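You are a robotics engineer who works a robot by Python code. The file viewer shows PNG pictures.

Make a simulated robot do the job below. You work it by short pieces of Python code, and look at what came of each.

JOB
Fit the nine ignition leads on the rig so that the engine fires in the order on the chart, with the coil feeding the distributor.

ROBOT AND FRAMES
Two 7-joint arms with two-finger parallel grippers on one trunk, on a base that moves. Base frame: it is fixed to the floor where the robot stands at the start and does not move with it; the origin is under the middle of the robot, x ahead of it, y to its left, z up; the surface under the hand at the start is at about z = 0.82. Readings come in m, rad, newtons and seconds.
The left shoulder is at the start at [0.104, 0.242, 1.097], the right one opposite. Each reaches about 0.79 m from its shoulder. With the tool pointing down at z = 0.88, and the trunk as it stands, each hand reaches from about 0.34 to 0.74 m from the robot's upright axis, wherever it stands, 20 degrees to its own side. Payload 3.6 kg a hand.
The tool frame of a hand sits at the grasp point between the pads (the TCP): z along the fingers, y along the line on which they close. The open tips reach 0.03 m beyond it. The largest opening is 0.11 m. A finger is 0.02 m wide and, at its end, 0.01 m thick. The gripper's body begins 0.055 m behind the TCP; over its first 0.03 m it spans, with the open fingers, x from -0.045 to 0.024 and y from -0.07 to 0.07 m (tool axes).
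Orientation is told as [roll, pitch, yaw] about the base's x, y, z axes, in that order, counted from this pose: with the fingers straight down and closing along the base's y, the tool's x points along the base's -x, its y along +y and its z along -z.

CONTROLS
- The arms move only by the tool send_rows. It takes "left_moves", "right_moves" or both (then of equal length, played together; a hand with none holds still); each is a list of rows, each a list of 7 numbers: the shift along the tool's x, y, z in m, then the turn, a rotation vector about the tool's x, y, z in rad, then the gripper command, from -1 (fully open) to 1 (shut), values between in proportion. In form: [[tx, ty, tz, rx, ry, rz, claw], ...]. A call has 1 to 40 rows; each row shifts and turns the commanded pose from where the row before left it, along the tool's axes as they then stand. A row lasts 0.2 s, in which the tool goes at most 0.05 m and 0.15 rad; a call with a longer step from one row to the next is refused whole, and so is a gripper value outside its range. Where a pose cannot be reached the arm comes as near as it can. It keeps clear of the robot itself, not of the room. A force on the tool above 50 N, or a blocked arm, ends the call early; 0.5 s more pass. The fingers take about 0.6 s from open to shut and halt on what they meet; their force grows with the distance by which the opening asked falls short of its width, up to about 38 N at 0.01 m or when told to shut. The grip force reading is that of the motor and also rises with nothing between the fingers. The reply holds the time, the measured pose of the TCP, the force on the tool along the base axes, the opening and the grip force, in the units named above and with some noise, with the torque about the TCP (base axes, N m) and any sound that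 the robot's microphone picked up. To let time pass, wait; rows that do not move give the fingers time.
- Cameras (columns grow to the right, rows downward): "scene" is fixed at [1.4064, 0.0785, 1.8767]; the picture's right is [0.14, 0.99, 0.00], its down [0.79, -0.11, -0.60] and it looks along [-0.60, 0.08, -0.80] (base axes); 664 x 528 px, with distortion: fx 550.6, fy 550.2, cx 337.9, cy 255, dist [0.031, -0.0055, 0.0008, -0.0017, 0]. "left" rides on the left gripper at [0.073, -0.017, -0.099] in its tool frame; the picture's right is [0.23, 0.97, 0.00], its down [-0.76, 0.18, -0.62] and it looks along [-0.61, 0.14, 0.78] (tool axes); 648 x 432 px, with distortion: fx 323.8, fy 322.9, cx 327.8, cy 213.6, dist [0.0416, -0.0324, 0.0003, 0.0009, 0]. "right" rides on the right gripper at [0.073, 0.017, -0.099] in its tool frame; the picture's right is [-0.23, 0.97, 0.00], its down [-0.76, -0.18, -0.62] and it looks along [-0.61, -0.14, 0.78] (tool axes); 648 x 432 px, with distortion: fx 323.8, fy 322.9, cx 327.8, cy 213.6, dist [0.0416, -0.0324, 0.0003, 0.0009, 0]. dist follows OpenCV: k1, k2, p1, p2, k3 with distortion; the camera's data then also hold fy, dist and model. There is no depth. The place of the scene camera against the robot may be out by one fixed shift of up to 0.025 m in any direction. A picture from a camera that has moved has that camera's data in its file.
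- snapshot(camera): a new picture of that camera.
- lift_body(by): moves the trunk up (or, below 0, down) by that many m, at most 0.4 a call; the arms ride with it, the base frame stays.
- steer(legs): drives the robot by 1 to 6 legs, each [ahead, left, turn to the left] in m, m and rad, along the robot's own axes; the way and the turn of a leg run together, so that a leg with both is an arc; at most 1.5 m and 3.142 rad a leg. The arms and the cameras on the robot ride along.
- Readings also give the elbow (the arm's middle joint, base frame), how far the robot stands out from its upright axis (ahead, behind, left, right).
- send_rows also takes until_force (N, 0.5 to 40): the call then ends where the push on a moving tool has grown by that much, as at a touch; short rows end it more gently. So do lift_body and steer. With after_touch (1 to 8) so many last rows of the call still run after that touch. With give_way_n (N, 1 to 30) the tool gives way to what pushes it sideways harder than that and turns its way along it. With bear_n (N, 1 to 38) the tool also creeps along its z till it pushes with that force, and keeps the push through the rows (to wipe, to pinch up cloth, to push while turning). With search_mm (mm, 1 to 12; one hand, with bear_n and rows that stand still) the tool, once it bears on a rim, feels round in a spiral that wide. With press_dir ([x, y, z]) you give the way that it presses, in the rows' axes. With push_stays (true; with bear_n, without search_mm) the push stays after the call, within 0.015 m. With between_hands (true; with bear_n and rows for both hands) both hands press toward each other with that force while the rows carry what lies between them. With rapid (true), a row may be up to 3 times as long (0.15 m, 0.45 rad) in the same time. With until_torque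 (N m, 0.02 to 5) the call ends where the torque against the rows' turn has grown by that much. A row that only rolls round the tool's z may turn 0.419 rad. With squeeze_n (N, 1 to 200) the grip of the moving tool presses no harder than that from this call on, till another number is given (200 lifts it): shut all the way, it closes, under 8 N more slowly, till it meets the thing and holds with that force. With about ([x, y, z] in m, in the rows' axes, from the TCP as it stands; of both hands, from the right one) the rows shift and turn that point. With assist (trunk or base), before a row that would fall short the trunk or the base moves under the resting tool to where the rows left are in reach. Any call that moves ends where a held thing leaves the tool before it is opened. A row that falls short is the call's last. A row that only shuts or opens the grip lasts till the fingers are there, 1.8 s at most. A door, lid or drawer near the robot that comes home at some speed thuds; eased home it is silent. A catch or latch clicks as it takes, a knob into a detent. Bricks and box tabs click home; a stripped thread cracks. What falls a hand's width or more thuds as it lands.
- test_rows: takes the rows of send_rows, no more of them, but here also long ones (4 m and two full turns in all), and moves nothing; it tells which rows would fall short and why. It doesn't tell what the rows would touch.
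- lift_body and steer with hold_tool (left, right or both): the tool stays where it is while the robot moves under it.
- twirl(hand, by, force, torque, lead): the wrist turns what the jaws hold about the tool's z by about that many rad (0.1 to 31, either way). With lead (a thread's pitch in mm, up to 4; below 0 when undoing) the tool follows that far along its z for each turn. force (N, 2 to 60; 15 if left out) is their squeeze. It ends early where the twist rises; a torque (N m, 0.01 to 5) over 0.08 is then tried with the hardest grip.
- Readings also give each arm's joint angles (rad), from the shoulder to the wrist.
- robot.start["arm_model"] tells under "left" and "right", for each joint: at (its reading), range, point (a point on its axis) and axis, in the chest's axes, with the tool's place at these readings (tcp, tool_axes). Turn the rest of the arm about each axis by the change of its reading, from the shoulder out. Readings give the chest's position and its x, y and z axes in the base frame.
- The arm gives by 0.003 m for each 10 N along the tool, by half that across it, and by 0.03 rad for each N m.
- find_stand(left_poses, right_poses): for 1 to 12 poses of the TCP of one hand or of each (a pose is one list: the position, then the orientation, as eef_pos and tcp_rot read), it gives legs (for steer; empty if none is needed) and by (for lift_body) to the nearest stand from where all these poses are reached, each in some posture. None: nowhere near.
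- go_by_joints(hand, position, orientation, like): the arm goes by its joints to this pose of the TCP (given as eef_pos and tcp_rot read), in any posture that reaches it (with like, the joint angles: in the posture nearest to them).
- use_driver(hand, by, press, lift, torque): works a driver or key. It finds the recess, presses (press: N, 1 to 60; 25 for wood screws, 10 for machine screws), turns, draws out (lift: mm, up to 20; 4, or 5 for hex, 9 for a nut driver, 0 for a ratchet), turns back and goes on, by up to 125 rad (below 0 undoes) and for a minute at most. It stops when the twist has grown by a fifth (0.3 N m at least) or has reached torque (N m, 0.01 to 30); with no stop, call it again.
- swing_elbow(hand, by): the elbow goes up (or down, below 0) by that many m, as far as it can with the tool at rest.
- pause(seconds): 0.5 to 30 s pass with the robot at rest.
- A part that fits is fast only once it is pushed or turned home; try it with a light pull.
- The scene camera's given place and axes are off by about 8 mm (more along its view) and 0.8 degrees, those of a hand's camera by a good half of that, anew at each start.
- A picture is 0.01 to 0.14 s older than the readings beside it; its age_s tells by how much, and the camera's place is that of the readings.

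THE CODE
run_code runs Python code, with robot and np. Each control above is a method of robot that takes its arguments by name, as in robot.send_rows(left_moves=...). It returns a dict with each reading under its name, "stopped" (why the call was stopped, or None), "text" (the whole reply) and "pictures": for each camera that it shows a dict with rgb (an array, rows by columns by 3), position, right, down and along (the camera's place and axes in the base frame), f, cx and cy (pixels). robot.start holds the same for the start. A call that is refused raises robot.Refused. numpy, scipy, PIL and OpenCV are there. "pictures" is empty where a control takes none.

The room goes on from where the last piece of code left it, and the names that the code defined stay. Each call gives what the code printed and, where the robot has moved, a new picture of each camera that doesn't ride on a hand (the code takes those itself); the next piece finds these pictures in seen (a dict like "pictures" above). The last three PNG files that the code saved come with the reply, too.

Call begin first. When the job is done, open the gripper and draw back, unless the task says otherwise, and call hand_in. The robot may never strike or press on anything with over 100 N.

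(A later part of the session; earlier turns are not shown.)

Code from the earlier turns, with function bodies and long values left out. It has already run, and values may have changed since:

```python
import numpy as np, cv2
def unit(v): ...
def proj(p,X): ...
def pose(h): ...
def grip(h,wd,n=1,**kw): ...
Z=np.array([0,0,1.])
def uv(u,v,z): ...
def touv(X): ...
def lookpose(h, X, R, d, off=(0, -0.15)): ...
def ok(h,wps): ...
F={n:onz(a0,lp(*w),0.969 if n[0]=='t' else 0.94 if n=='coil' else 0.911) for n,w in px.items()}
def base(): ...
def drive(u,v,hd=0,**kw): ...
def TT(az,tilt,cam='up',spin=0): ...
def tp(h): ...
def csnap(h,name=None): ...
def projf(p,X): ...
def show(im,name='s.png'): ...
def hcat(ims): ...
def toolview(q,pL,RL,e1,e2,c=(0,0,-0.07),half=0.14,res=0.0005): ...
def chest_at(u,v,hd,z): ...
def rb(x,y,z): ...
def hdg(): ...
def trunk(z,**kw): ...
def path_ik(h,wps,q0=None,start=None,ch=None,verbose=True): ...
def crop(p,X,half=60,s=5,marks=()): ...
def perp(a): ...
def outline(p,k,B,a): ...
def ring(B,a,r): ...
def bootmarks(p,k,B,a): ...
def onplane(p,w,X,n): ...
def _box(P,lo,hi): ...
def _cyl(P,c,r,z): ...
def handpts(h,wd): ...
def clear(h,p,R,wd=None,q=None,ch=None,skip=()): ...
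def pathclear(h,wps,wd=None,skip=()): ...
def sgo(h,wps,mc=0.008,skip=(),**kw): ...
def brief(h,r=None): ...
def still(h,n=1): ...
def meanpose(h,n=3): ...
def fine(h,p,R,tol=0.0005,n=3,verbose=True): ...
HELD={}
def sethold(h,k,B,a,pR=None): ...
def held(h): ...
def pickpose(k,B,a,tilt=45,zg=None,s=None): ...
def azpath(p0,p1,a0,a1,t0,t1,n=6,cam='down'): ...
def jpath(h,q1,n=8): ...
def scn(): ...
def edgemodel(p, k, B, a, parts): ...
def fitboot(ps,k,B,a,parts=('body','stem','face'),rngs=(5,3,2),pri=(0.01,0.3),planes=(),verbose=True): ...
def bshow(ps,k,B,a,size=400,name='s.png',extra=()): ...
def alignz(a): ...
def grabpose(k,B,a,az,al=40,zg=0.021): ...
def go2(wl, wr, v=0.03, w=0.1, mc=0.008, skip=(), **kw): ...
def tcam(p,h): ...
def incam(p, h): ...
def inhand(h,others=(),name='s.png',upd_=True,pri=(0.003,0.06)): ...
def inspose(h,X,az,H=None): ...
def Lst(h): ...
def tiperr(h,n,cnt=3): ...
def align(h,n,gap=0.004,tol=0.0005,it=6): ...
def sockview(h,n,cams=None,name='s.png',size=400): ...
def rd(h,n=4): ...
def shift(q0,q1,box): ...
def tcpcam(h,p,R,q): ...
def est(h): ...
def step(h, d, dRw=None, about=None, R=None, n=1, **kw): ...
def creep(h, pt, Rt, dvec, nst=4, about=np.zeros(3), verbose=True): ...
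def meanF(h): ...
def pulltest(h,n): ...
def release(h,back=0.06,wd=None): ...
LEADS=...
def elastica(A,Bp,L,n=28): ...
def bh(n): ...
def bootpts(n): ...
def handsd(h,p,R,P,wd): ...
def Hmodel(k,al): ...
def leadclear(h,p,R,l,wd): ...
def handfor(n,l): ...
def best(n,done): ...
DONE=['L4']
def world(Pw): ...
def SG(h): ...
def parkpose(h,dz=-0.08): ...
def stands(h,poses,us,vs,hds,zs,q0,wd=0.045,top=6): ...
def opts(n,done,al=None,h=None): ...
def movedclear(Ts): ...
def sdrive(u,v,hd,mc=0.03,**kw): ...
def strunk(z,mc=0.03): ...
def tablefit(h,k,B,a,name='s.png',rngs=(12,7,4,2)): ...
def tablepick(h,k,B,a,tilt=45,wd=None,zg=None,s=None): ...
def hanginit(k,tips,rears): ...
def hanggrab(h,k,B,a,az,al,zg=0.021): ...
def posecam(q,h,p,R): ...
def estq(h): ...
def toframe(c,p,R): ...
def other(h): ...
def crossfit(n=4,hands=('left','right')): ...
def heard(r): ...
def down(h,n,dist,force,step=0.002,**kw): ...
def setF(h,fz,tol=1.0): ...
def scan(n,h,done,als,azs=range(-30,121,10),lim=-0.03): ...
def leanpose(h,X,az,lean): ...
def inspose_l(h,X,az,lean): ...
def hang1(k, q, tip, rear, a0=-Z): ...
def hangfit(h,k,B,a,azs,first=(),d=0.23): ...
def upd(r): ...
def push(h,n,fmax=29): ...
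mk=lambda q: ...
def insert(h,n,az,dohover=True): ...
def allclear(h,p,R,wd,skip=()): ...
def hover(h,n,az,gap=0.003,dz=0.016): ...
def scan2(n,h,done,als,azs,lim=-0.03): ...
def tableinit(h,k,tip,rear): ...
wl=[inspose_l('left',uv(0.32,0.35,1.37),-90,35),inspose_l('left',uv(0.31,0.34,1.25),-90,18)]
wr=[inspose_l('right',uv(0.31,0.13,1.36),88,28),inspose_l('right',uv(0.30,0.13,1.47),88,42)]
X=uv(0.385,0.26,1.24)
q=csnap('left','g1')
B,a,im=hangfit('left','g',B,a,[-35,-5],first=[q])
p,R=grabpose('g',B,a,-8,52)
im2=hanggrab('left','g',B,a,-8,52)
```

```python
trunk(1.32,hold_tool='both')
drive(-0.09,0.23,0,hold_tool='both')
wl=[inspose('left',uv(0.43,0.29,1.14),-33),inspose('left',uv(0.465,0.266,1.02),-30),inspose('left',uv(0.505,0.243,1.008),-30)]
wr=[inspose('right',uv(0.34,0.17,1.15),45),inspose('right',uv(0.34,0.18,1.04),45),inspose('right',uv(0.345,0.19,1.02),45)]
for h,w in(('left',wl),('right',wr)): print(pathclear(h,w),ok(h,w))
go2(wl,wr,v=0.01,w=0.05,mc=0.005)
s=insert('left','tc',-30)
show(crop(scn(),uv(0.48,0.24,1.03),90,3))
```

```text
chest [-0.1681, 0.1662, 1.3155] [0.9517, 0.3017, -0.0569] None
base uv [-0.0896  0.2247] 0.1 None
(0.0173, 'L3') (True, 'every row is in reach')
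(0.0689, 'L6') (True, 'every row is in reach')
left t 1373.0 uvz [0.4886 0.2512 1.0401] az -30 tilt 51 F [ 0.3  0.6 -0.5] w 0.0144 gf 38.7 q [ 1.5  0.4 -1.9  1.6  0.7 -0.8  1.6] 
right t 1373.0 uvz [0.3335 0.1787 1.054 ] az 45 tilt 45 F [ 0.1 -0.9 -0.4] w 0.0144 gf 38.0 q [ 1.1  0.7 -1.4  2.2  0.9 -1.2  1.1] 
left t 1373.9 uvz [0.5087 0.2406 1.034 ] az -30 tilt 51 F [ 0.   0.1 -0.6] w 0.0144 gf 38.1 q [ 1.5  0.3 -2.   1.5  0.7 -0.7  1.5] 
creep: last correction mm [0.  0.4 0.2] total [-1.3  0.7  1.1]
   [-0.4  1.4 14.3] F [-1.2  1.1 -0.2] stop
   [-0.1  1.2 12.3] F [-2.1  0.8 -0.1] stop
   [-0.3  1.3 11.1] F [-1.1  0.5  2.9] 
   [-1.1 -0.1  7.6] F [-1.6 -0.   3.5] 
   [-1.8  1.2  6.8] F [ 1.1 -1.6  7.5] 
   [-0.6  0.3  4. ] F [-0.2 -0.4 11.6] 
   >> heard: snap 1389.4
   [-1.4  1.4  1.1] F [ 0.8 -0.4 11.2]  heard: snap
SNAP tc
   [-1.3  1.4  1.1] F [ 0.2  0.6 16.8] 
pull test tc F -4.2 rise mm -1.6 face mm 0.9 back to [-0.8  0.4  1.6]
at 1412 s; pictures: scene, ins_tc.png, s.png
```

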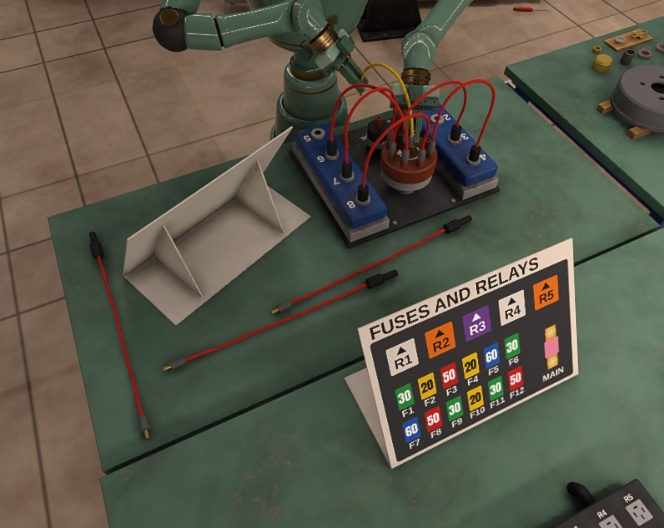

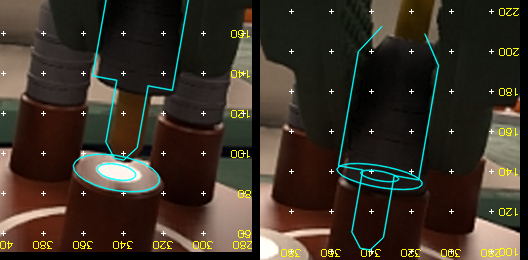

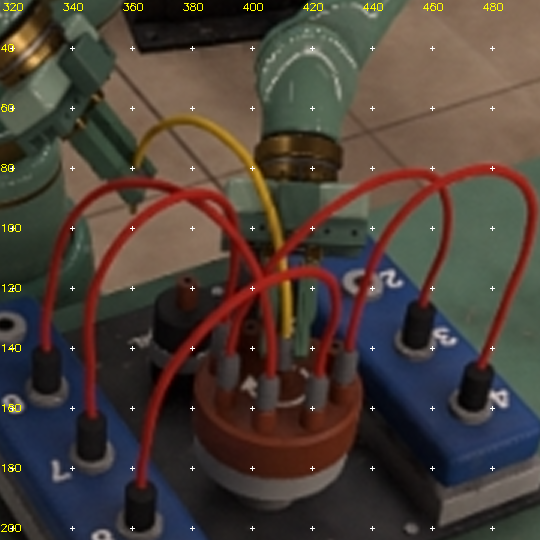

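```python
release('left')
sgo('left',[(uv(0.40,0.36,1.09),TT(-45,45,'down')),(uv(0.34,0.47,1.22),TT(-55,35,'down'))],v=0.012,mc=0.0,until_force=5)
sgo('right',[inspose('right',F['coil']+Z*0.045,40)],v=0.01)
s=insert('right','coil',40)
if s:
    release('right'); DONE.append('Lc')
    sgo('right',[(uv(0.30,0.10,1.12),TT(50,38,'down')),(uv(0.30,-0.05,1.24),TT(60,35,'down'))],v=0.015,mc=0.0)
    grip('left',0.11); grip('right',0.11)
    show(hcat([csnap('left')['rgb'][::-1,::-1],csnap('right')['rgb'][::-1,::-1]]))
```

```text
left t 1416.2 uvz [0.5076 0.2416 1.0004] az -30 tilt 51 F [0.2 0.8 0. ] w 0.0254 gf 0.1 q [ 1.4  0.3 -1.9  1.4  0.6 -0.7  1.5] 
left t 1419.9 uvz [0.4558 0.2707 1.0432] az -30 tilt 51 F [0.2 0.7 0.4] w 0.0254 gf 0.0 q [ 1.5  0.5 -1.9  1.8  0.6 -0.9  1.6] 
left t 1433.1 uvz [0.3397 0.4704 1.2173] az -55 tilt 35 F [-0.3 -0.1 -0.4] w 0.0254 gf 0.0 q [ 2.3  1.2 -2.1  2.1  2.2 -1.1  0.1] 
right t 1435.0 uvz [0.3591 0.2203 1.0191] az 39 tilt 44 F [-0.  -0.4 -0.5] w 0.0144 gf 38.4 q [ 1.   0.5 -1.4  2.   0.8 -1.3  1.2] 
right t 1435.8 uvz [0.3544 0.2198 1.0072] az 40 tilt 44 F [-0.9 -1.   0.8] w 0.0144 gf 37.6 q [ 1.   0.5 -1.4  2.   0.8 -1.2  1.2] 
creep: last correction mm [-0.3 -0.2 -0.1] total [ 0.6 -0.1  2.1]
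   [ 0.4  0.4 13.5] F [-0.3  1.6 -0.9] stop
   [ 0.6  0.6 13.2] F [0.  1.  0.1] stop
   [ 0.7  2.  10.6] F [-0.5  4.1  2.3] 
   [1.2 2.3 7.2] F [-0.7  1.   2.5] 
   [0.7 2.6 4.9] F [-1.  -0.5  8.8] 
   [0.1 2.1 5.6] F [ 1.8  0.8 12. ] 
   >> heard: snap 1451.5
   [0.4 0.  0.3] F [-0.2  1.3 11.1]  heard: snap
SNAP coil
   [0.3 0.1 0.3] F [-1.  -0.1 18.3] 
pull test coil F -6.3 rise mm 0.1 face mm 0.3 back to [-1.8 -1.3  1.1]
right t 1469.2 uvz [0.36   0.2237 0.9743] az 40 tilt 44 F [ 0.  -0.9 -0.2] w 0.0256 gf 0.0 q [ 0.9  0.5 -1.4  1.9  0.7 -1.2  1.1] 
right t 1472.5 uvz [0.3115 0.1842 1.0131] az 40 tilt 44 F [-0.2 -0.   0. ] w 0.0256 gf 0.1 q [ 0.9  0.7 -1.4  2.2  0.8 -1.3  1.2] 
right t 1477.6 uvz [ 0.2999 -0.0505  1.2413] az 60 tilt 35 F [-0.5  1.1  1.1] w 0.0256 gf 0.1 q [ 1.4  1.4 -1.1  2.2  2.3 -1.5  0.2] 
left t 1478.5 uvz [0.3406 0.471  1.2155] az -55 tilt 35 F [-0.2  0.1  0.6] w 0.11 gf 0.1 q [ 2.3  1.2 -2.1  2.1  2.2 -1.1  0.1] 
right t 1479.4 uvz [ 0.3002 -0.0499  1.2404] az 60 tilt 35 F [0.3 0.1 0.2] w 0.1098 gf 0.0 q [ 1.4  1.4 -1.1  2.2  2.3 -1.5  0.2]
at 1479 s; pictures: scene, ins_coil.png, s.png
```

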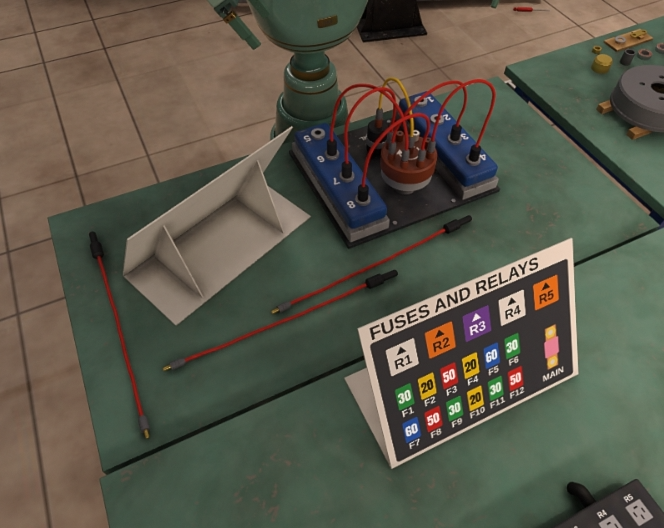

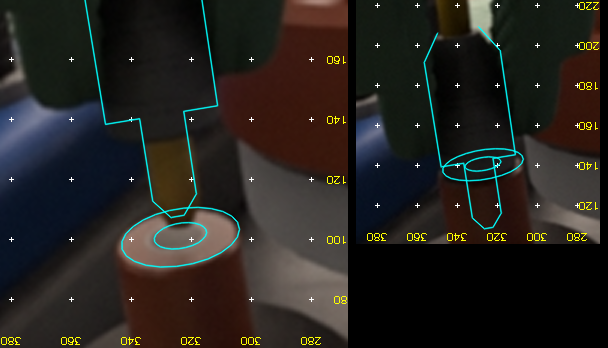

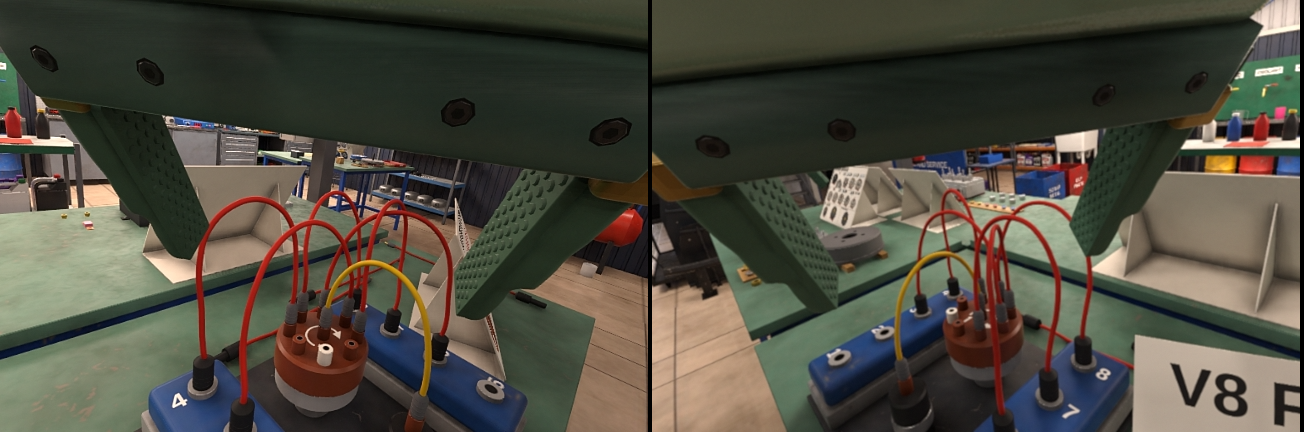

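```python
D5=DONE+['L5']
scan2('t0','right',D5,[45,55,65],range(-80,31,10),-0.008)
scan2('t7','right',D5+['L1'],[45,55,65],range(-70,71,10),-0.03)
scan2('t7','right',D5,[45,55,65],range(-80,71,10),-0.008)
scan2('t0','right',D5+['L2'],[45,55,65],range(-100,31,10),-0.02)
scan2('w1','left',D5,[42],range(-120,1,20),0)
scan2('w2','left',D5+['L1'],[42],range(-120,1,20),-0.005)
scan2('w5','right',DONE,[42],range(0,91,15),0)
```

```text
t0 right ['L6', 'L3', 'L7', 'Lc', 'L5'] -50/45:[t110]L3-4,L5+7 -40/45:[t710]L3+6 -30/45:[t78]Lc+0 -50/55:[t18]L3+0 -40/55:[t79] -30/55:[t77]Lc+5 -20/55:[t78]Lc-6 -50/65:[t17]L3+5 -40/65:[t78] -30/65:[t77] -20/65:[t78]Lc-2
t7 right ['L6', 'L3', 'L7', 'Lc', 'L5', 'L1'] -30/45:[t08]Lc-21,L1-20 -20/45:[boot_t65]Lc-23,L1-4 -10/45:[boot_t64]Lc-21 0/45:[boot_t64]Lc-23,L5+0 10/45:[boot_t66]Lc-21,L5-8 20/45:[boot_t67]L7+7,Lc-23,L5-17 30/45:[boot_t65]L7+6,Lc-22,L5-19 -30/55:[t09]Lc-20,L1-12 -20/55:[boot_t65]Lc-24,L1+4 -10/55:[boot_t64]Lc-21 0/55:[boot_t64]Lc-24 10/55:[boot_t66]Lc-20,L5-3 20/55:[boot_t67]L7+7,Lc-23,L5-14 30/55:[boot_t65]L7+6,Lc-21,L5-18 -30/65:[t09]Lc-19,L1-3 -20/65:[boot_t66]Lc-24 -10/65:[boot_t64]Lc-20 0/65:[boot_t64]Lc-23 10/65:[boot_t66]Lc-20 20/65:[boot_t67]Lc-23,L5-7 30/65:[boot_t66]L7+7,Lc-21,L5-11 40/65:[boot_t62]L7+5,Lc-11,L5-25
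t7 right ['L6', 'L3', 'L7', 'Lc', 'L5'] -60/45:L3+5,Lc-1 -70/55:L3-5 -60/55:Lc+6 -50/55:[t011]Lc-4 -70/65:L3-2 -60/65:[t011] -50/65:[t011]Lc+0
t0 right ['L6', 'L3', 'L7', 'Lc', 'L5', 'L2'] -80/45:[t18]L3-18,L5+1,L2-8 -70/45:[t17]L3-9,L5+3,L2-13 -40/45:[t710]L3+6,L2-18 -30/45:[t78]Lc+0,L2-9 -20/45:[t77]Lc-9,L2-7 -10/45:[t78]Lc-17,L2+1 -80/55:[t110]L3-16,L5+3,L2-12 -70/55:[t18]L3-8,L5+3,L2-12 -40/55:[t79]L2-10 -30/55:[t77]Lc+5,L2-10 -20/55:[t78]Lc-6,L2+3 -10/55:[t79]Lc-16,L2+6 -80/65:[boot_w36]L3-13,L5+3,L2-12 -70/65:[t18]L3-10,L5+4,L2-11 -40/65:[t78]L2-11 -30/65:[t77]L2-7 -20/65:[t78]Lc-2 -10/65:[t79]Lc-14,L2+6
w1 left ['L6', 'L3', 'L7', 'Lc', 'L5'] -120/42: -100/42: -80/42: -60/42: -40/42: -20/42: 0/42:
w2 left ['L6', 'L3', 'L7', 'Lc', 'L5', 'L1'] -120/42:L3+3 -100/42: -80/42: -60/42:L1+1
w5 right ['L6', 'L3', 'L7', 'Lc'] 0/42: 15/42: 30/42: 45/42: 60/42: 75/42: 90/42:
at 1479 s; pictures: none, as the robot has not moved
```

```python
GE={'B':(uv(0.768,-0.446,0.8285),unit(uv(0,-1,0))),'A':(uv(0.734,-0.199,0.8285),unit(uv(0,-1,0))),'G':(uv(0.878,-0.524,0.8285),unit(uv(1,0,0)))}
for n,(B,a) in GE.items():
    p,R=pickpose('g',B,a,tilt=0,zg=0.0225,s=-0.013); print(n)
    o=stands('left',[(p+Z*0.1,R),(p,R)],[0.8,0.95,1.05],[-0.96],[50,70,90] if n!='G' else [60,80],[1.15,1.3],[1.1,0.8,-1.1,1.4,1.8,-1.8,1.2 if n!='G' else 0],top=3)
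```

```text
B
(1.05, -0.96, 90, 1.3, 0.93, (0.036, 'chart'), [0.95, 0.53, -1.15, 1.03, 1.51, -1.56, 0.9])
(1.05, -0.96, 70, 1.3, 0.81, (0.033, 'chart'), [0.66, 1.09, -1.08, 1.47, 1.57, -1.35, 1.08])
(0.95, -0.96, 90, 1.3, 0.75, (0.031, 'chart'), [0.98, 0.35, -1.23, 1.02, 1.48, -1.59, 1.1])
A
(1.05, -0.96, 50, 1.15, 0.55, (0.03, 'chart'), [1.0, 1.21, -0.65, 0.58, 1.83, -1.78, 0.52])
(0.95, -0.96, 50, 1.15, 0.79, (-0.019, 'chart'), [1.07, 1.21, -0.85, 0.88, 1.91, -1.77, 0.85])
(0.8, -0.96, 50, 1.15, 0.78, (-0.057, 'chart'), [1.28, 0.98, -1.05, 0.92, 1.86, -1.82, 1.15])
G
(0.95, -0.96, 60, 1.3, 0.18, (0.053, 'chart'), [0.74, 1.03, -1.36, 1.91, 1.35, -1.43, -2.82])
(0.8, -0.96, 60, 1.3, 0.35, (0.03, 'chart'), [0.92, 0.59, -1.43, 1.62, 1.44, -1.6, -2.65])
(0.95, -0.96, 60, 1.15, 0.03, (0.014, 'chart'), [0.96, 1.28, -1.13, 2.4, 1.75, -1.82, -2.53])
at 1479 s; pictures: none, as the robot has not moved
```

```python
def goend(u=1.02,hd=80):
    strunk(1.42)
    sgo('right',[parkpose('right',-0.08)],quiet=True); sgo('left',[parkpose('left',-0.08)],quiet=True)
    sdrive(-0.2,-0.3,0); sdrive(-0.2,-1.02,0); sdrive(u,-0.99,hd)
goend()
brief('left')
B,a=GE['B']; p,R=pickpose('g',B,a,tilt=0,zg=0.0225,s=-0.013)
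sgo('left',[(uv(0.82,-0.58,1.15),R)])
strunk(1.3)
sgo('left',[(p+Z*0.10+a*0.07,R)]); grip('left',0.07,2)
B,a=tablefit('left','g',B,a,rngs=(7,4,2))
```

```text
chest [-0.148, 0.1908, 1.4213] [0.9531, 0.3021, -0.0189] None
base uv [-0.2054 -0.2961] -0.7 None
base uv [-0.1918 -1.0198] -0.3 None
base uv [ 1.0375 -0.9736] 81.1 None
left t 1503.3 uvz [ 0.8003 -0.5662  1.3403] az 26 tilt 35 F [-0.1  0.3 -0.4] w 0.11 gf 0.0 q [ 1.6  1.5 -1.3  2.2  2.3 -1.4  0.2] 
left t 1505.9 uvz [ 0.8198 -0.58    1.1494] az 153 tilt 0 F [-0.   0.2 -0.1] w 0.11 gf 0.1 q [ 1.4  1.1 -1.6  2.1  1.9 -1.7  1.7] 
chest [1.2773, -0.5948, 1.2986] [-0.1438, 0.9874, -0.0655] None
left t 1509.1 uvz [ 0.7676 -0.5039  0.9498] az -112 tilt 0 F [ 0.1 -0.  -0.2] w 0.11 gf 0.0 q [ 1.2  1.1 -1.5  1.8  1.7 -1.6  1.4] 
left t 1509.8 uvz [ 0.7678 -0.5038  0.9497] az -112 tilt 0 F [0.1 0.2 0.5] w 0.07 gf 0.0 q [ 1.2  1.1 -1.5  1.8  1.7 -1.6  1.4] 
fit g [ 0.7676 -0.4456  0.8284] [ 0.0229 -0.9997  0.0025] med res 0.19 n 38 / 38
at 1510 s; pictures: scene, s.png
```

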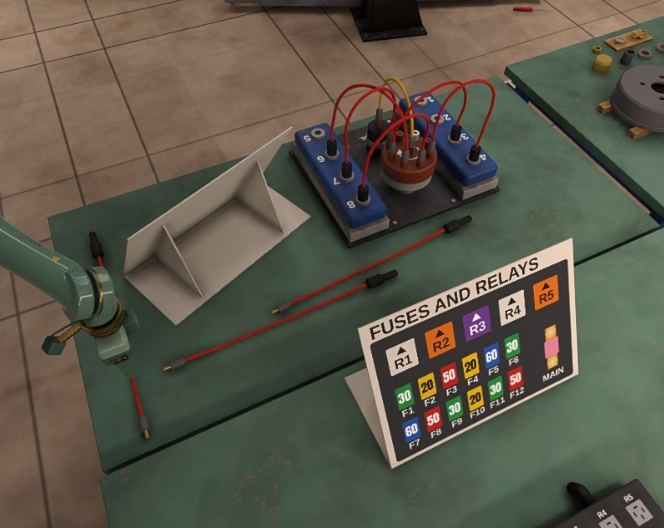

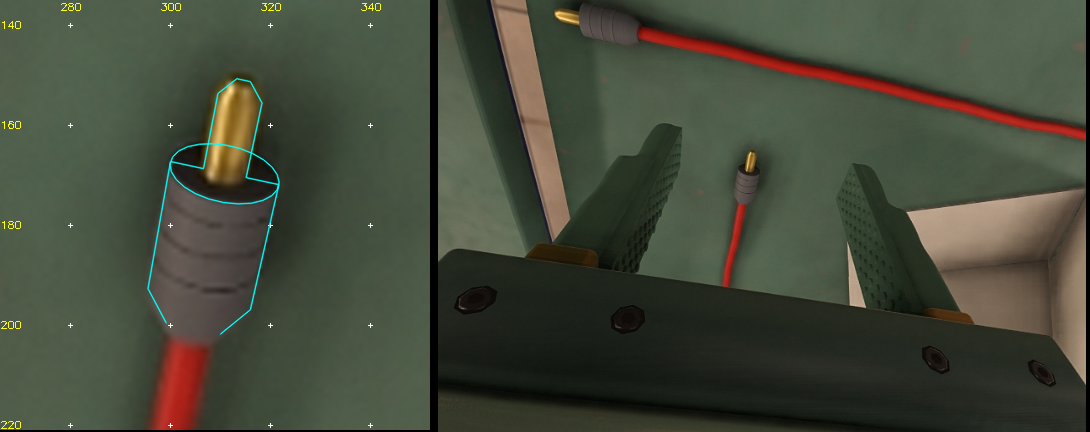

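```python
def goback(vv=0.2):
    strunk(1.58)
    sgo('left',[(rb(0.42,0.16,1.55),TT(hdg()-60,30,'down'))],v=0.012,w=0.06)
    sdrive(-0.2,-1.05,0); sdrive(-0.22,vv,0); sdrive(-0.17,vv,0)
    sgo('left',[(uv(0.29,vv+0.14,1.60),TT(-90,40,'down'))],v=0.01,w=0.05)
    R=TT(80,35,'down'); X=uv(0.29,vv,1.21)
    sgo('right',[(lookpose('right',X,R,0.32,(0,-0.25)),R)],v=0.02)
    upd(robot.pause(seconds=8))
    q=csnap('right','g1'); show(q['rgb'],'s2.png'); return q
print(pathclear('left',[(p+Z*0.035,R),(p,R)],wd=0.036,skip=('table',)))
_=tablepick('left','g',B,a,tilt=0,zg=0.0225,s=-0.013)
sgo('left',[(uv(0.82,-0.47,1.10),TT(80,10,'down'))],v=0.012,w=0.06)
q=goback()
```

```text
(0.031, 'chart')
left t 1510.6 uvz [ 0.7676 -0.504   0.95  ] az -112 tilt 0 F [-0.3  0.2 -0.7] w 0.036 gf 0.1 q [ 1.2  1.1 -1.5  1.8  1.7 -1.6  1.4] 
left t 1512.0 uvz [ 0.7675 -0.4306  0.8849] az 1 tilt 0 F [ 0.9  0.6 -0.1] w 0.036 gf 0.0 q [ 1.1  0.8 -1.4  1.3  1.7 -1.4  1.1] 
fit g [ 0.7678 -0.4452  0.8284] [ 0.0193 -0.9998  0.0037] med res 0.24 n 37 / 38
creep: last correction mm [-0.3 -0.  -0. ] total [-0.7 -0.8  1.4]
left t 1516.6 uvz [ 0.7675 -0.431   0.8504] az -157 tilt 0 F [-0.4 -1.5  2.1] w 0.036 gf 0.1 q [ 1.   0.8 -1.4  1.2  1.7 -1.4  1. ] stopped in row 9 (left hand): the force on the tool changed by as much as was asked; the commanded pose now lies on the row's line, as far along as the tool got
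off plan mm [ 0.7  0.6 -0.7]
left t 1518.1 uvz [ 0.7673 -0.4322  0.8496] az -149 tilt 0 F [-0.6  0.7 -0.1] w 0.0145 gf 38.0 q [ 1.   0.8 -1.4  1.2  1.7 -1.4  1. ] 
in hand [0.0135 0.0005 0.0218] [1.     0.0001 0.0036] alpha 89.8
left t 1520.1 uvz [ 0.7674 -0.4304  0.8912] az -149 tilt 0 F [ 0.3  0.1 -0.6] w 0.0145 gf 38.0 q [ 1.1  0.8 -1.4  1.3  1.7 -1.5  1.1] 
left in hand B [ 0.0141 -0.      0.0222] dB mm [ 0.6 -0.   0.4] a [ 0.9995 -0.0014  0.033 ] alpha 88.1 tip [ 0.0301 -0.      0.0228]
left t 1524.3 uvz [ 0.8189 -0.4731  1.1002] az 79 tilt 10 F [ 0.5  0.4 -1.1] w 0.0145 gf 38.1 q [ 1.4  1.1 -1.4  2.   1.9 -1.8  1.4] 
chest [1.2799, -0.6179, 1.5784] [-0.1441, 0.9896, -0.0018] None
left t 1532.9 uvz [ 0.9433 -0.5336  1.5524] az 21 tilt 30 F [ 0.7 -0.1 -0.6] w 0.0145 gf 37.4 q [ 1.6  0.9 -1.1  2.   2.3 -1.8  0.7] 
base uv [-0.1929 -1.0657] 0.5 None
base uv [-0.2234  0.2119] 1.0 None
base uv [-0.168   0.2052] 1.2 None
left t 1557.7 uvz [0.2886 0.34   1.5997] az -90 tilt 40 F [ 0.4 -0.8 -0.6] w 0.0145 gf 38.4 q [ 1.5  0.7 -1.   1.5  2.6 -1.9  0. ] 
right t 1561.0 uvz [0.2501 0.0473 1.335 ] az 80 tilt 35 F [-0.1  0.  -0.6] w 0.1098 gf 0.0 q [ 0.7  0.8 -0.8  2.   1.9 -1.6 -0.1]
at 1569 s; pictures: scene, s.png, s2.png
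```

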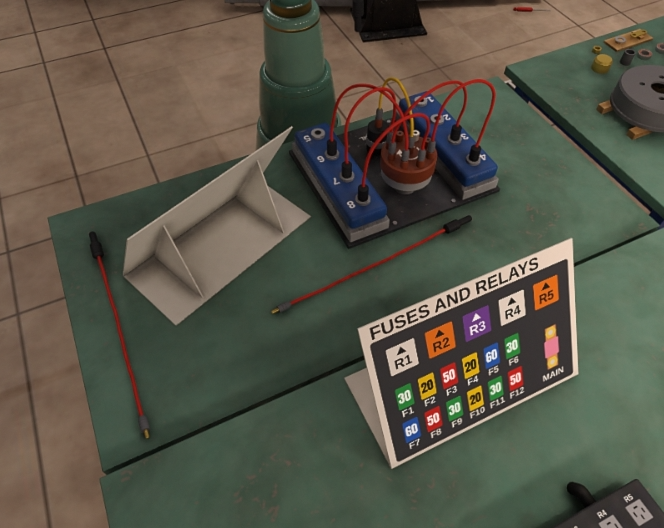

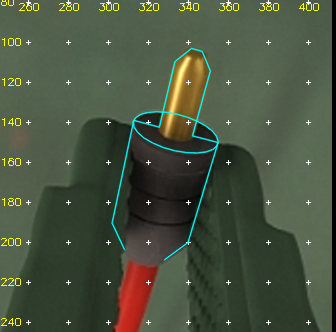

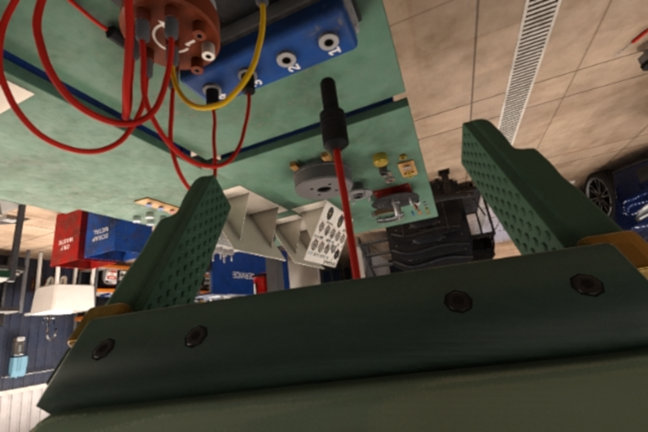

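```python
def swap(q,tip,rear,azh,Xh,vv=0.2,al=42):
    B,a=hang1('b',q,tip,rear)
    B,a,im=hangfit('right','b',B,a,[55,105],first=[q])
    im2=hanggrab('right','b',B,a,85,al); show(hcat([im[:,-290:],im2]))
    wl=[inspose_l('left',uv(0.29,vv+0.16,1.45),-90,30),inspose_l('left',uv(0.30,vv+0.07,1.26),-90,14)]
    wr=[inspose_l('right',uv(0.28,vv-0.08,1.37),85,3),inspose_l('right',uv(0.28,vv-0.11,1.54),85,6)]
    go2(wl,wr,v=0.012,w=0.05)
    grip('left',0.03,2); grip('left',0.11,2); HELD.pop('left')
    sgo('left',[(pose('left')[0]+uv(-0.01,0.12,0.02),None)],v=0.015)
    sgo('right',[inspose_l('right',Xh,azh,8)],v=0.008,w=0.04)
    R=TT(-50,35,'down'); X=Xh+0.185*uv(np.cos(np.radians(azh)),np.sin(np.radians(azh)),0)-Z*0.285
    sgo('left',[(lookpose('left',X,R,0.28,(0,-0.25)),R)],v=0.02)
    upd(robot.pause(seconds=10))
    q=csnap('left','g1'); show(q['rgb'],'s2.png'); print('expected',proj(q,X)); return q
q=swap(q,(327,78),(336,151),55,uv(0.23,0.11,1.53))
```

```text
fit b [0.2893 0.2024 1.1847] [-0.0122 -0.0143 -0.9998] med res 0.22 n 42 / 42
fit b [0.2888 0.2008 1.1855] [-0.012   0.0083 -0.9999] med res 0.25 n 84 / 84
fit b [0.2892 0.2013 1.1855] [-0.0002  0.0233 -0.9997] med res 0.24 n 124 / 126
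right t 1574.7 uvz [0.3047 0.1219 1.2629] az 105 tilt 35 F [-0.  -0.1 -0.4] w 0.06 gf 0.1 q [ 0.9  0.4 -0.9  1.3  2.  -1.7 -0.6] 
creep: last correction mm [-0.2 -0.2 -0. ] total [-0.2 -2.1  0.6]
right t 1580.3 uvz [0.2877 0.1866 1.2218] az 85 tilt 43 F [ 0.8 -0.2  0. ] w 0.022 gf 37.8 q [ 0.7  0.4 -0.9  1.5  1.6 -1.3 -0.5] 
in hand [0.0135 0.0003 0.0352] [0.6692 0.0006 0.743 ] alpha 42.0
right in hand B [0.0142 0.0003 0.0324] dB mm [ 0.8  0.3 -2.8] a [0.6939 0.0025 0.7201] alpha 43.9 tip [0.0434 0.0004 0.0626]
left t 1587.8 uvz [0.3026 0.2875 1.2792] az -90 tilt 76 F [-0.4  1.  -0.4] w 0.0145 gf 38.3 q [ 0.6  0.4 -0.6  1.3  2.4 -1.4 -1.1] 
right t 1587.8 uvz [0.2791 0.0783 1.577 ] az 85 tilt 36 F [ 0.2  0.2 -0.7] w 0.022 gf 38.2 q [ 1.5  0.7 -0.9  1.7  2.5 -1.9  0.2] 
left t 1588.7 uvz [0.3027 0.2872 1.2789] az -90 tilt 76 F [0.4 0.5 0.9] w 0.0304 gf 0.2 q [ 0.6  0.4 -0.6  1.3  2.4 -1.4 -1.1] 
left t 1589.8 uvz [0.303  0.2876 1.2789] az -90 tilt 76 F [-0.2  0.2  0. ] w 0.1102 gf 0.0 q [ 0.6  0.4 -0.6  1.3  2.4 -1.4 -1.1] 
left t 1592.2 uvz [0.2924 0.4087 1.2998] az -90 tilt 76 F [0.3 1.  0.4] w 0.1102 gf 0.0 q [ 0.6  0.6 -0.5  1.2  2.6 -1.7 -1. ] 
right t 1595.4 uvz [0.2253 0.1014 1.5667] az 55 tilt 34 F [ 0.5  0.2 -0.6] w 0.022 gf 38.7 q [ 1.6  0.8 -1.1  2.1  2.2 -1.8  1. ] 
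left t 1597.9 uvz [0.2504 0.3494 1.3482] az -49 tilt 35 F [-0.7  0.   0.4] w 0.1102 gf 0.0 q [ 0.8  0.8 -0.9  2.1  1.5 -1.5  0.6] 
expected [327.4974 133.5093]
at 1608 s; pictures: scene, s.png, s2.png
```

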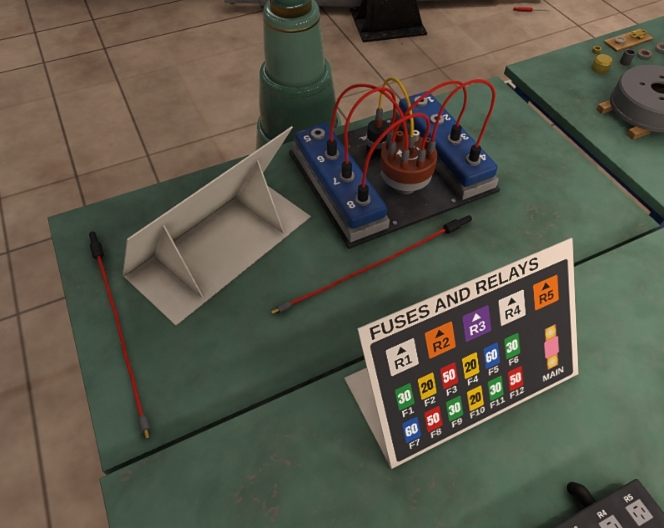

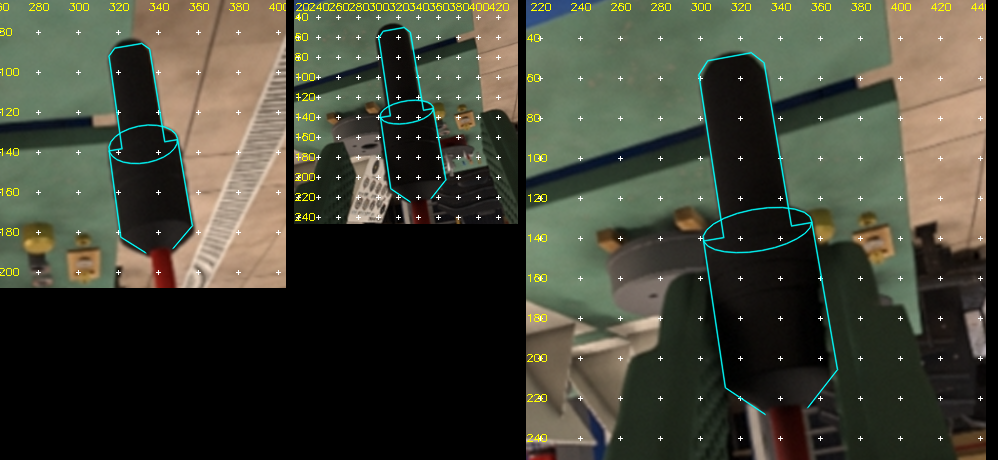

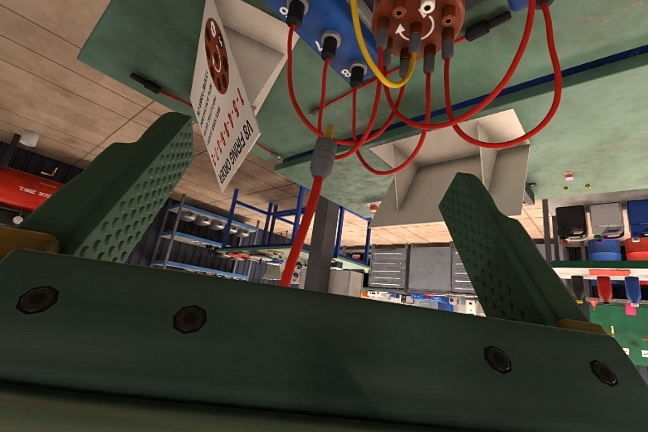

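```python
def second(q,tip,rear,az,al,views,vv=0.2):
    B,a=hang1('g',q,tip,rear,a0=unit(uv(0.05,0.06,-1)))
    B,a,im=hangfit('left','g',B,a,views,first=[q])
    im2=hanggrab('left','g',B,a,az,al)
    go2([inspose('left',uv(0.34,vv+0.09,1.26),-30),inspose('left',uv(0.34,vv+0.11,1.26),-45)],[inspose('right',uv(0.28,vv-0.08,1.41),45),inspose('right',uv(0.33,vv-0.04,1.26),45)],v=0.012,w=0.05)
    show(hcat([im[:,-290:],crossfit()]))
second(q,(330,124),(319,178),-15,58,[-30,-5])
trunk(1.32,hold_tool='both')
drive(-0.10,0.23,0,hold_tool='both')
wl=[inspose('left',uv(0.40,0.33,1.15),-25),inspose('left',uv(0.455,0.31,1.025),-21),inspose('left',uv(0.505,0.29,1.008),-21)]
wr=[inspose('right',uv(0.31,0.12,1.17),45),inspose('right',uv(0.32,0.11,1.08),45),inspose('right',uv(0.325,0.11,1.05),45)]
for h,w in(('left',wl),('right',wr)): print(pathclear(h,w),pathclear(h,w,skip=tuple(LEADS)),ok(h,w))
for az in(-28,-24,-20,-16):
    for dz in (0.03,0.015,0): print(az,dz,allclear('left',*inspose('left',F['t1']+Z*dz,az),0.024,('t1',)))
```

```text
fit g [0.3297 0.2678 1.2577] [ 0.0436  0.036  -0.9984] med res 0.33 n 37 / 38
fit g [0.3315 0.266  1.2571] [-0.0151  0.1047 -0.9944] med res 0.32 n 75 / 76
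fit g [0.3307 0.2666 1.2579] [ 0.0283  0.0761 -0.9967] med res 0.35 n 111 / 114
left t 1612.5 uvz [0.2527 0.2689 1.3375] az -5 tilt 35 F [ 0.3 -0.2  0.3] w 0.0503 gf 0.0 q [ 0.9  0.4 -1.1  2.1  1.2 -2.2  1.9] 
creep: last correction mm [ 0.1 -0.4  0.1] total [ 0.3  1.2 -0.5]
left t 1617.6 uvz [0.3122 0.2712 1.283 ] az -12 tilt 59 F [-0.2 -0.3 -0.3] w 0.0153 gf 38.5 q [ 0.8  0.5 -1.4  1.9  0.4 -1.4  1.6] 
in hand [ 0.0134 -0.0016  0.0293] [ 0.8483 -0.0014  0.5295] alpha 58.0
left in hand B [ 0.0135 -0.      0.0299] dB mm [ 0.2 -0.   0.6] a [ 0.859  -0.0085  0.512 ] alpha 59.2 tip [ 0.0273 -0.0002  0.0381]
left t 1623.3 uvz [0.3268 0.3229 1.2893] az -45 tilt 58 F [ 0.4 -0.7 -0.7] w 0.0153 gf 37.9 q [ 1.2  0.8 -1.7  1.8  0.6 -0.4  0.9] 
right t 1623.3 uvz [0.3206 0.1509 1.2933] az 45 tilt 42 F [-0.8 -0.3 -0.6] w 0.0223 gf 38.4 q [ 0.9  0.6 -1.2  1.8  1.1 -1.2  0.7] 
left tip moved mm [-0.4  0.1  1.9] sd [0.2 0.  0.2] alpha 58.0 -> 57.9 B [0.013  0.0003 0.0311]
right tip moved mm [-0.3  0.4 -1.5] sd [0.2 0.  0.2] alpha 42.0 -> 41.5 B [0.0134 0.0003 0.0335]
chest [-0.2035, 0.1499, 1.3227] [0.9468, 0.3174, -0.0539] None
base uv [-0.1001  0.2294] -0.1 None
(0.0146, 'Lc') (0.0412, 't0') (True, 'every row is in reach')
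(0.0686, 'L6') (0.1127, 'chart') (True, 'every row is in reach')
-28 0.03 ({'L4': 24, 'L8': 53, 'L6': 67, 'L3': -6, 'L7': 61, 'Lc': 21}, (0.0246, 'boot_tc'))
-28 0.015 ({'L4': 23, 'L8': 53, 'L6': 67, 'L3': -2, 'L7': 62, 'Lc': 21}, (0.019, 'boot_tc'))
-28 0 ({'L4': 25, 'L8': 54, 'L6': 68, 'L3': 2, 'L7': 62, 'Lc': 23}, (0.0123, 't0'))
-24 0.03 ({'L4': 24, 'L8': 52, 'L6': 66, 'L3': -1, 'L7': 59, 'Lc': 16}, (0.0236, 'boot_tc'))
-24 0.015 ({'L4': 24, 'L8': 52, 'L6': 66, 'L3': 3, 'L7': 58, 'Lc': 21}, (0.019, 'boot_tc'))
-24 0 ({'L4': 25, 'L8': 53, 'L6': 67, 'L3': 7, 'L7': 57, 'Lc': 23}, (0.0128, 't0'))
-20 0.03 ({'L4': 24, 'L8': 50, 'L6': 65, 'L3': 3, 'L7': 53, 'Lc': 10}, (0.0227, 'boot_tc'))
-20 0.015 ({'L4': 24, 'L8': 50, 'L6': 65, 'L3': 8, 'L7': 52, 'Lc': 15}, (0.0185, 'boot_tc'))
-20 0 ({'L4': 25, 'L8': 51, 'L6': 66, 'L3': 12, 'L7': 52, 'Lc': 21}, (0.0132, 't0'))
-16 0.03 ({'L4': 24, 'L8': 49, 'L6': 65, 'L3': 7, 'L7': 47, 'Lc': 5}, (0.022, 'boot_tc'))
-16 0.015 ({'L4': 23, 'L8': 49, 'L6': 65, 'L3': 12, 'L7': 46, 'Lc': 9}, (0.0183, 'boot_tc'))
-16 0 ({'L4': 25, 'L8': 50, 'L6': 65, 'L3': 17, 'L7': 46, 'Lc': 17}, (0.0138, 't0'))
at 1632 s; pictures: scene, s.png
```

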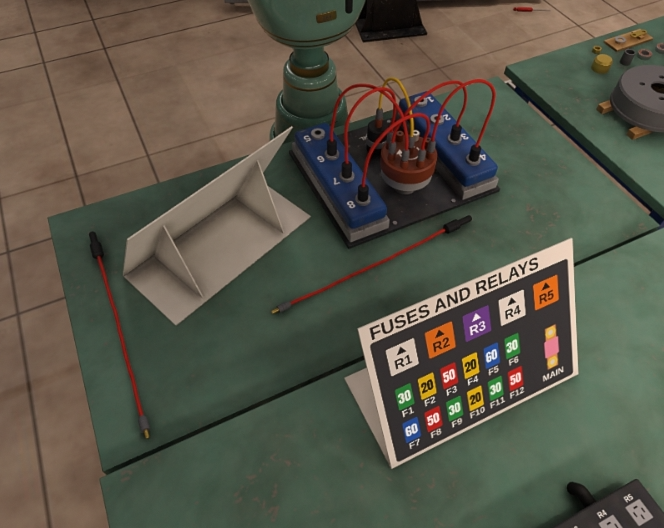

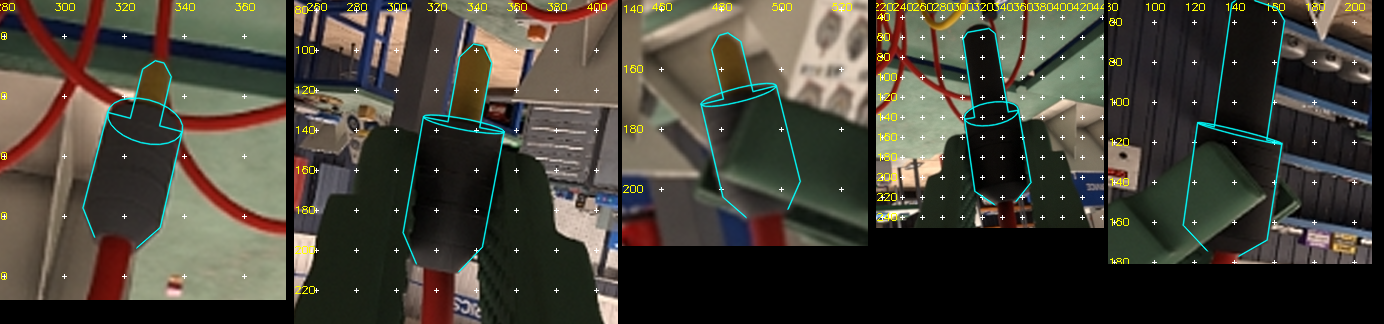

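```python
wl=[inspose('left',uv(0.40,0.34,1.15),-25),inspose('left',uv(0.455,0.315,1.025),-20),inspose('left',uv(0.505,0.29,1.008),-18)]
go2(wl,wr,v=0.01,w=0.05,mc=0.005)
SOFT=['L3','Lc']
s=insert('left','t1',-18)
show(crop(scn(),uv(0.45,0.22,1.03),100,3))
```

```text
left t 1639.4 uvz [0.4869 0.2953 1.0354] az -18 tilt 58 F [-1.  -0.9  0.4] w 0.0153 gf 38.1 q [ 1.4  0.5 -1.8  1.6  0.5 -1.   1.8] 
right t 1639.4 uvz [0.3179 0.1018 1.0836] az 45 tilt 41 F [ 0.3  0.2 -0.7] w 0.0223 gf 38.2 q [ 0.9  0.9 -1.1  2.3  1.2 -1.3  0.8] 
left t 1640.4 uvz [0.5026 0.289  1.0319] az -18 tilt 58 F [ 0.  -0.2 -0.4] w 0.0153 gf 37.6 q [ 1.4  0.4 -1.8  1.6  0.4 -0.9  1.8] 
creep: last correction mm [-0.1  0.1  0.2] total [ 1.  -0.3  0.3]
   [-1.7  0.7 11.4] F [-1.   0.3  0. ] stop
   [ 0.5  0.2 10.2] F [1.1 0.1 2.9] 
   [-0.2  0.7  7.1] F [-0.5  1.4  2.6] 
   [-0.8  0.2  5.6] F [-1.9  0.7  7.4] 
   [-0.8  0.6  4.9] F [-1.9  1.3 12.8] 
   >> heard: snap 1655.1
   [-0.3  0.6 -0.9] F [-2.1  0.  14.5]  heard: snap
SNAP t1
   [-0.3  0.6 -0.8] F [-2.  -0.2 22.4] 
pull test t1 F -4.1 rise mm -0.0 face mm -0.8 back to [-2.9 -1.4  0.8]
at 1668 s; pictures: scene, ins_t1.png, s.png
```

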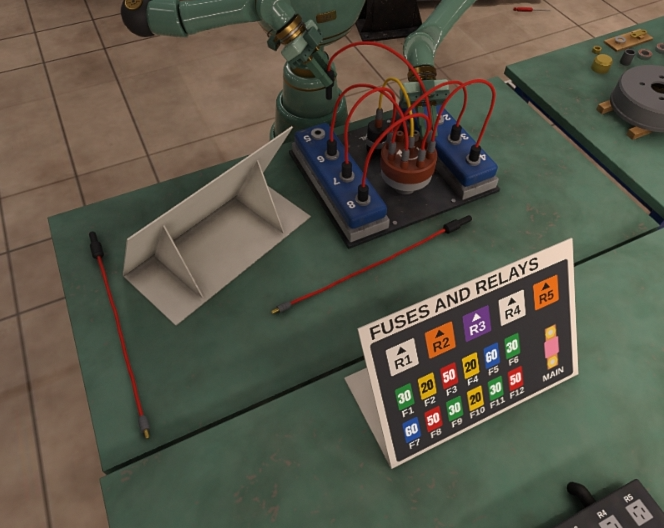

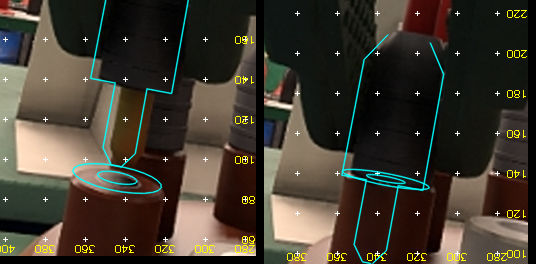

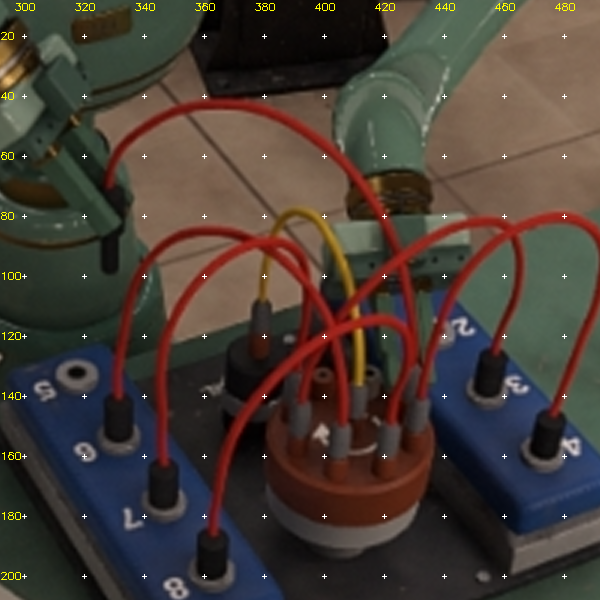

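```python
SOFT=[]
release('left',back=0.05)
sgo('left',[(uv(0.41,0.35,1.06),TT(-30,52,'down')),(uv(0.36,0.42,1.12),TT(-45,42,'down')),(uv(0.33,0.48,1.22),TT(-55,35,'down'))],v=0.012,mc=0.0,until_force=5)
sgo('right',[inspose('right',F['w5']+Z*0.075,42)],v=0.008)
s=insert('right','w5',42)
if s:
    release('right'); DONE.append('L5')
    sgo('right',[(uv(0.26,0.0,1.10),TT(50,38,'down')),(uv(0.29,-0.08,1.24),TT(60,35,'down'))],v=0.015,mc=0.0)
    grip('left',0.11); grip('right',0.11)
    show(hcat([csnap('left')['rgb'][::-1,::-1],csnap('right')['rgb'][::-1,::-1]]))
```

```text
left t 1668.8 uvz [0.5044 0.2896 0.9957] az -17 tilt 58 F [0.7 0.7 0.1] w 0.0265 gf 0.2 q [ 1.3  0.4 -1.8  1.5  0.3 -0.9  1.8] 
left t 1671.7 uvz [0.4558 0.3044 1.0286] az -17 tilt 58 F [ 0.6 -0.5 -0.2] w 0.0265 gf 0.0 q [ 1.3  0.5 -1.8  1.8  0.4 -1.1  1.8] 
left t 1684.1 uvz [0.3302 0.4804 1.2222] az -56 tilt 35 F [ 0.2  0.  -0.1] w 0.0265 gf 0.1 q [ 2.2  1.3 -2.1  2.1  2.2 -1.1  0.1] 
right t 1686.3 uvz [0.3196 0.0653 1.0242] az 42 tilt 42 F [-0.6 -0.5 -1.3] w 0.0222 gf 38.3 q [ 0.7  1.  -1.1  2.2  1.  -1.   0.7] 
right t 1687.1 uvz [0.3214 0.0655 1.0092] az 42 tilt 41 F [ 0.  -0.2 -0.8] w 0.0222 gf 38.4 q [ 0.7  1.  -1.1  2.2  1.  -1.   0.7] 
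creep: last correction mm [ 0.  -0.1 -0.1] total [-1.2  0.3  0.2]
   [-0.5  1.8 36.5] F [0.3 1.7 0.6] 
   [-0.9  0.7 27.7] F [1.1 2.8 1.2] 
   [-0.3  0.8 20.2] F [ 1.  -0.4  2.5] 
   [ 0.1  1.5 12.9] F [-0.3 -0.1 10. ] 
   [-2.2  1.1  4.9] F [-3.  -0.7 10.5] 
   >> heard: snap 1703.9
   [-0.2  1.3  1. ] F [-0.5 -0.8  8.4]  heard: snap
SNAP w5
   [-0.4  1.3  1. ] F [-1.1 -1.9 20.5] 
pull test w5 F -5.6 rise mm 0.1 face mm 1.1 back to [-0.5  0.1  1.3]
right t 1716.4 uvz [0.3206 0.0666 0.9495] az 42 tilt 42 F [-0.5  0.5 -1. ] w 0.036 gf 0.0 q [ 0.6  0.9 -1.2  2.   0.8 -0.9  0.6] 
right t 1720.4 uvz [0.2745 0.0262 0.9912] az 42 tilt 42 F [-0.2 -0.2 -0.7] w 0.036 gf 0.1 q [ 0.6  1.2 -1.1  2.2  0.8 -0.8  0.7] 
right t 1724.5 uvz [ 0.2896 -0.0777  1.2389] az 60 tilt 35 F [0.  0.  0.2] w 0.036 gf 0.0 q [ 1.1  1.5 -0.8  2.1  2.3 -1.5  0.1] 
left t 1725.3 uvz [0.3293 0.4813 1.2207] az -55 tilt 35 F [ 1.  -0.4 -0.9] w 0.1095 gf 0.0 q [ 2.2  1.3 -2.1  2.1  2.2 -1.1  0.1] 
right t 1726.2 uvz [ 0.2896 -0.0775  1.2387] az 59 tilt 35 F [-0.4  0.2  0.2] w 0.1095 gf 0.0 q [ 1.1  1.5 -0.8  2.1  2.3 -1.5  0.1]
at 1726 s; pictures: scene, ins_w5.png, s.png
```

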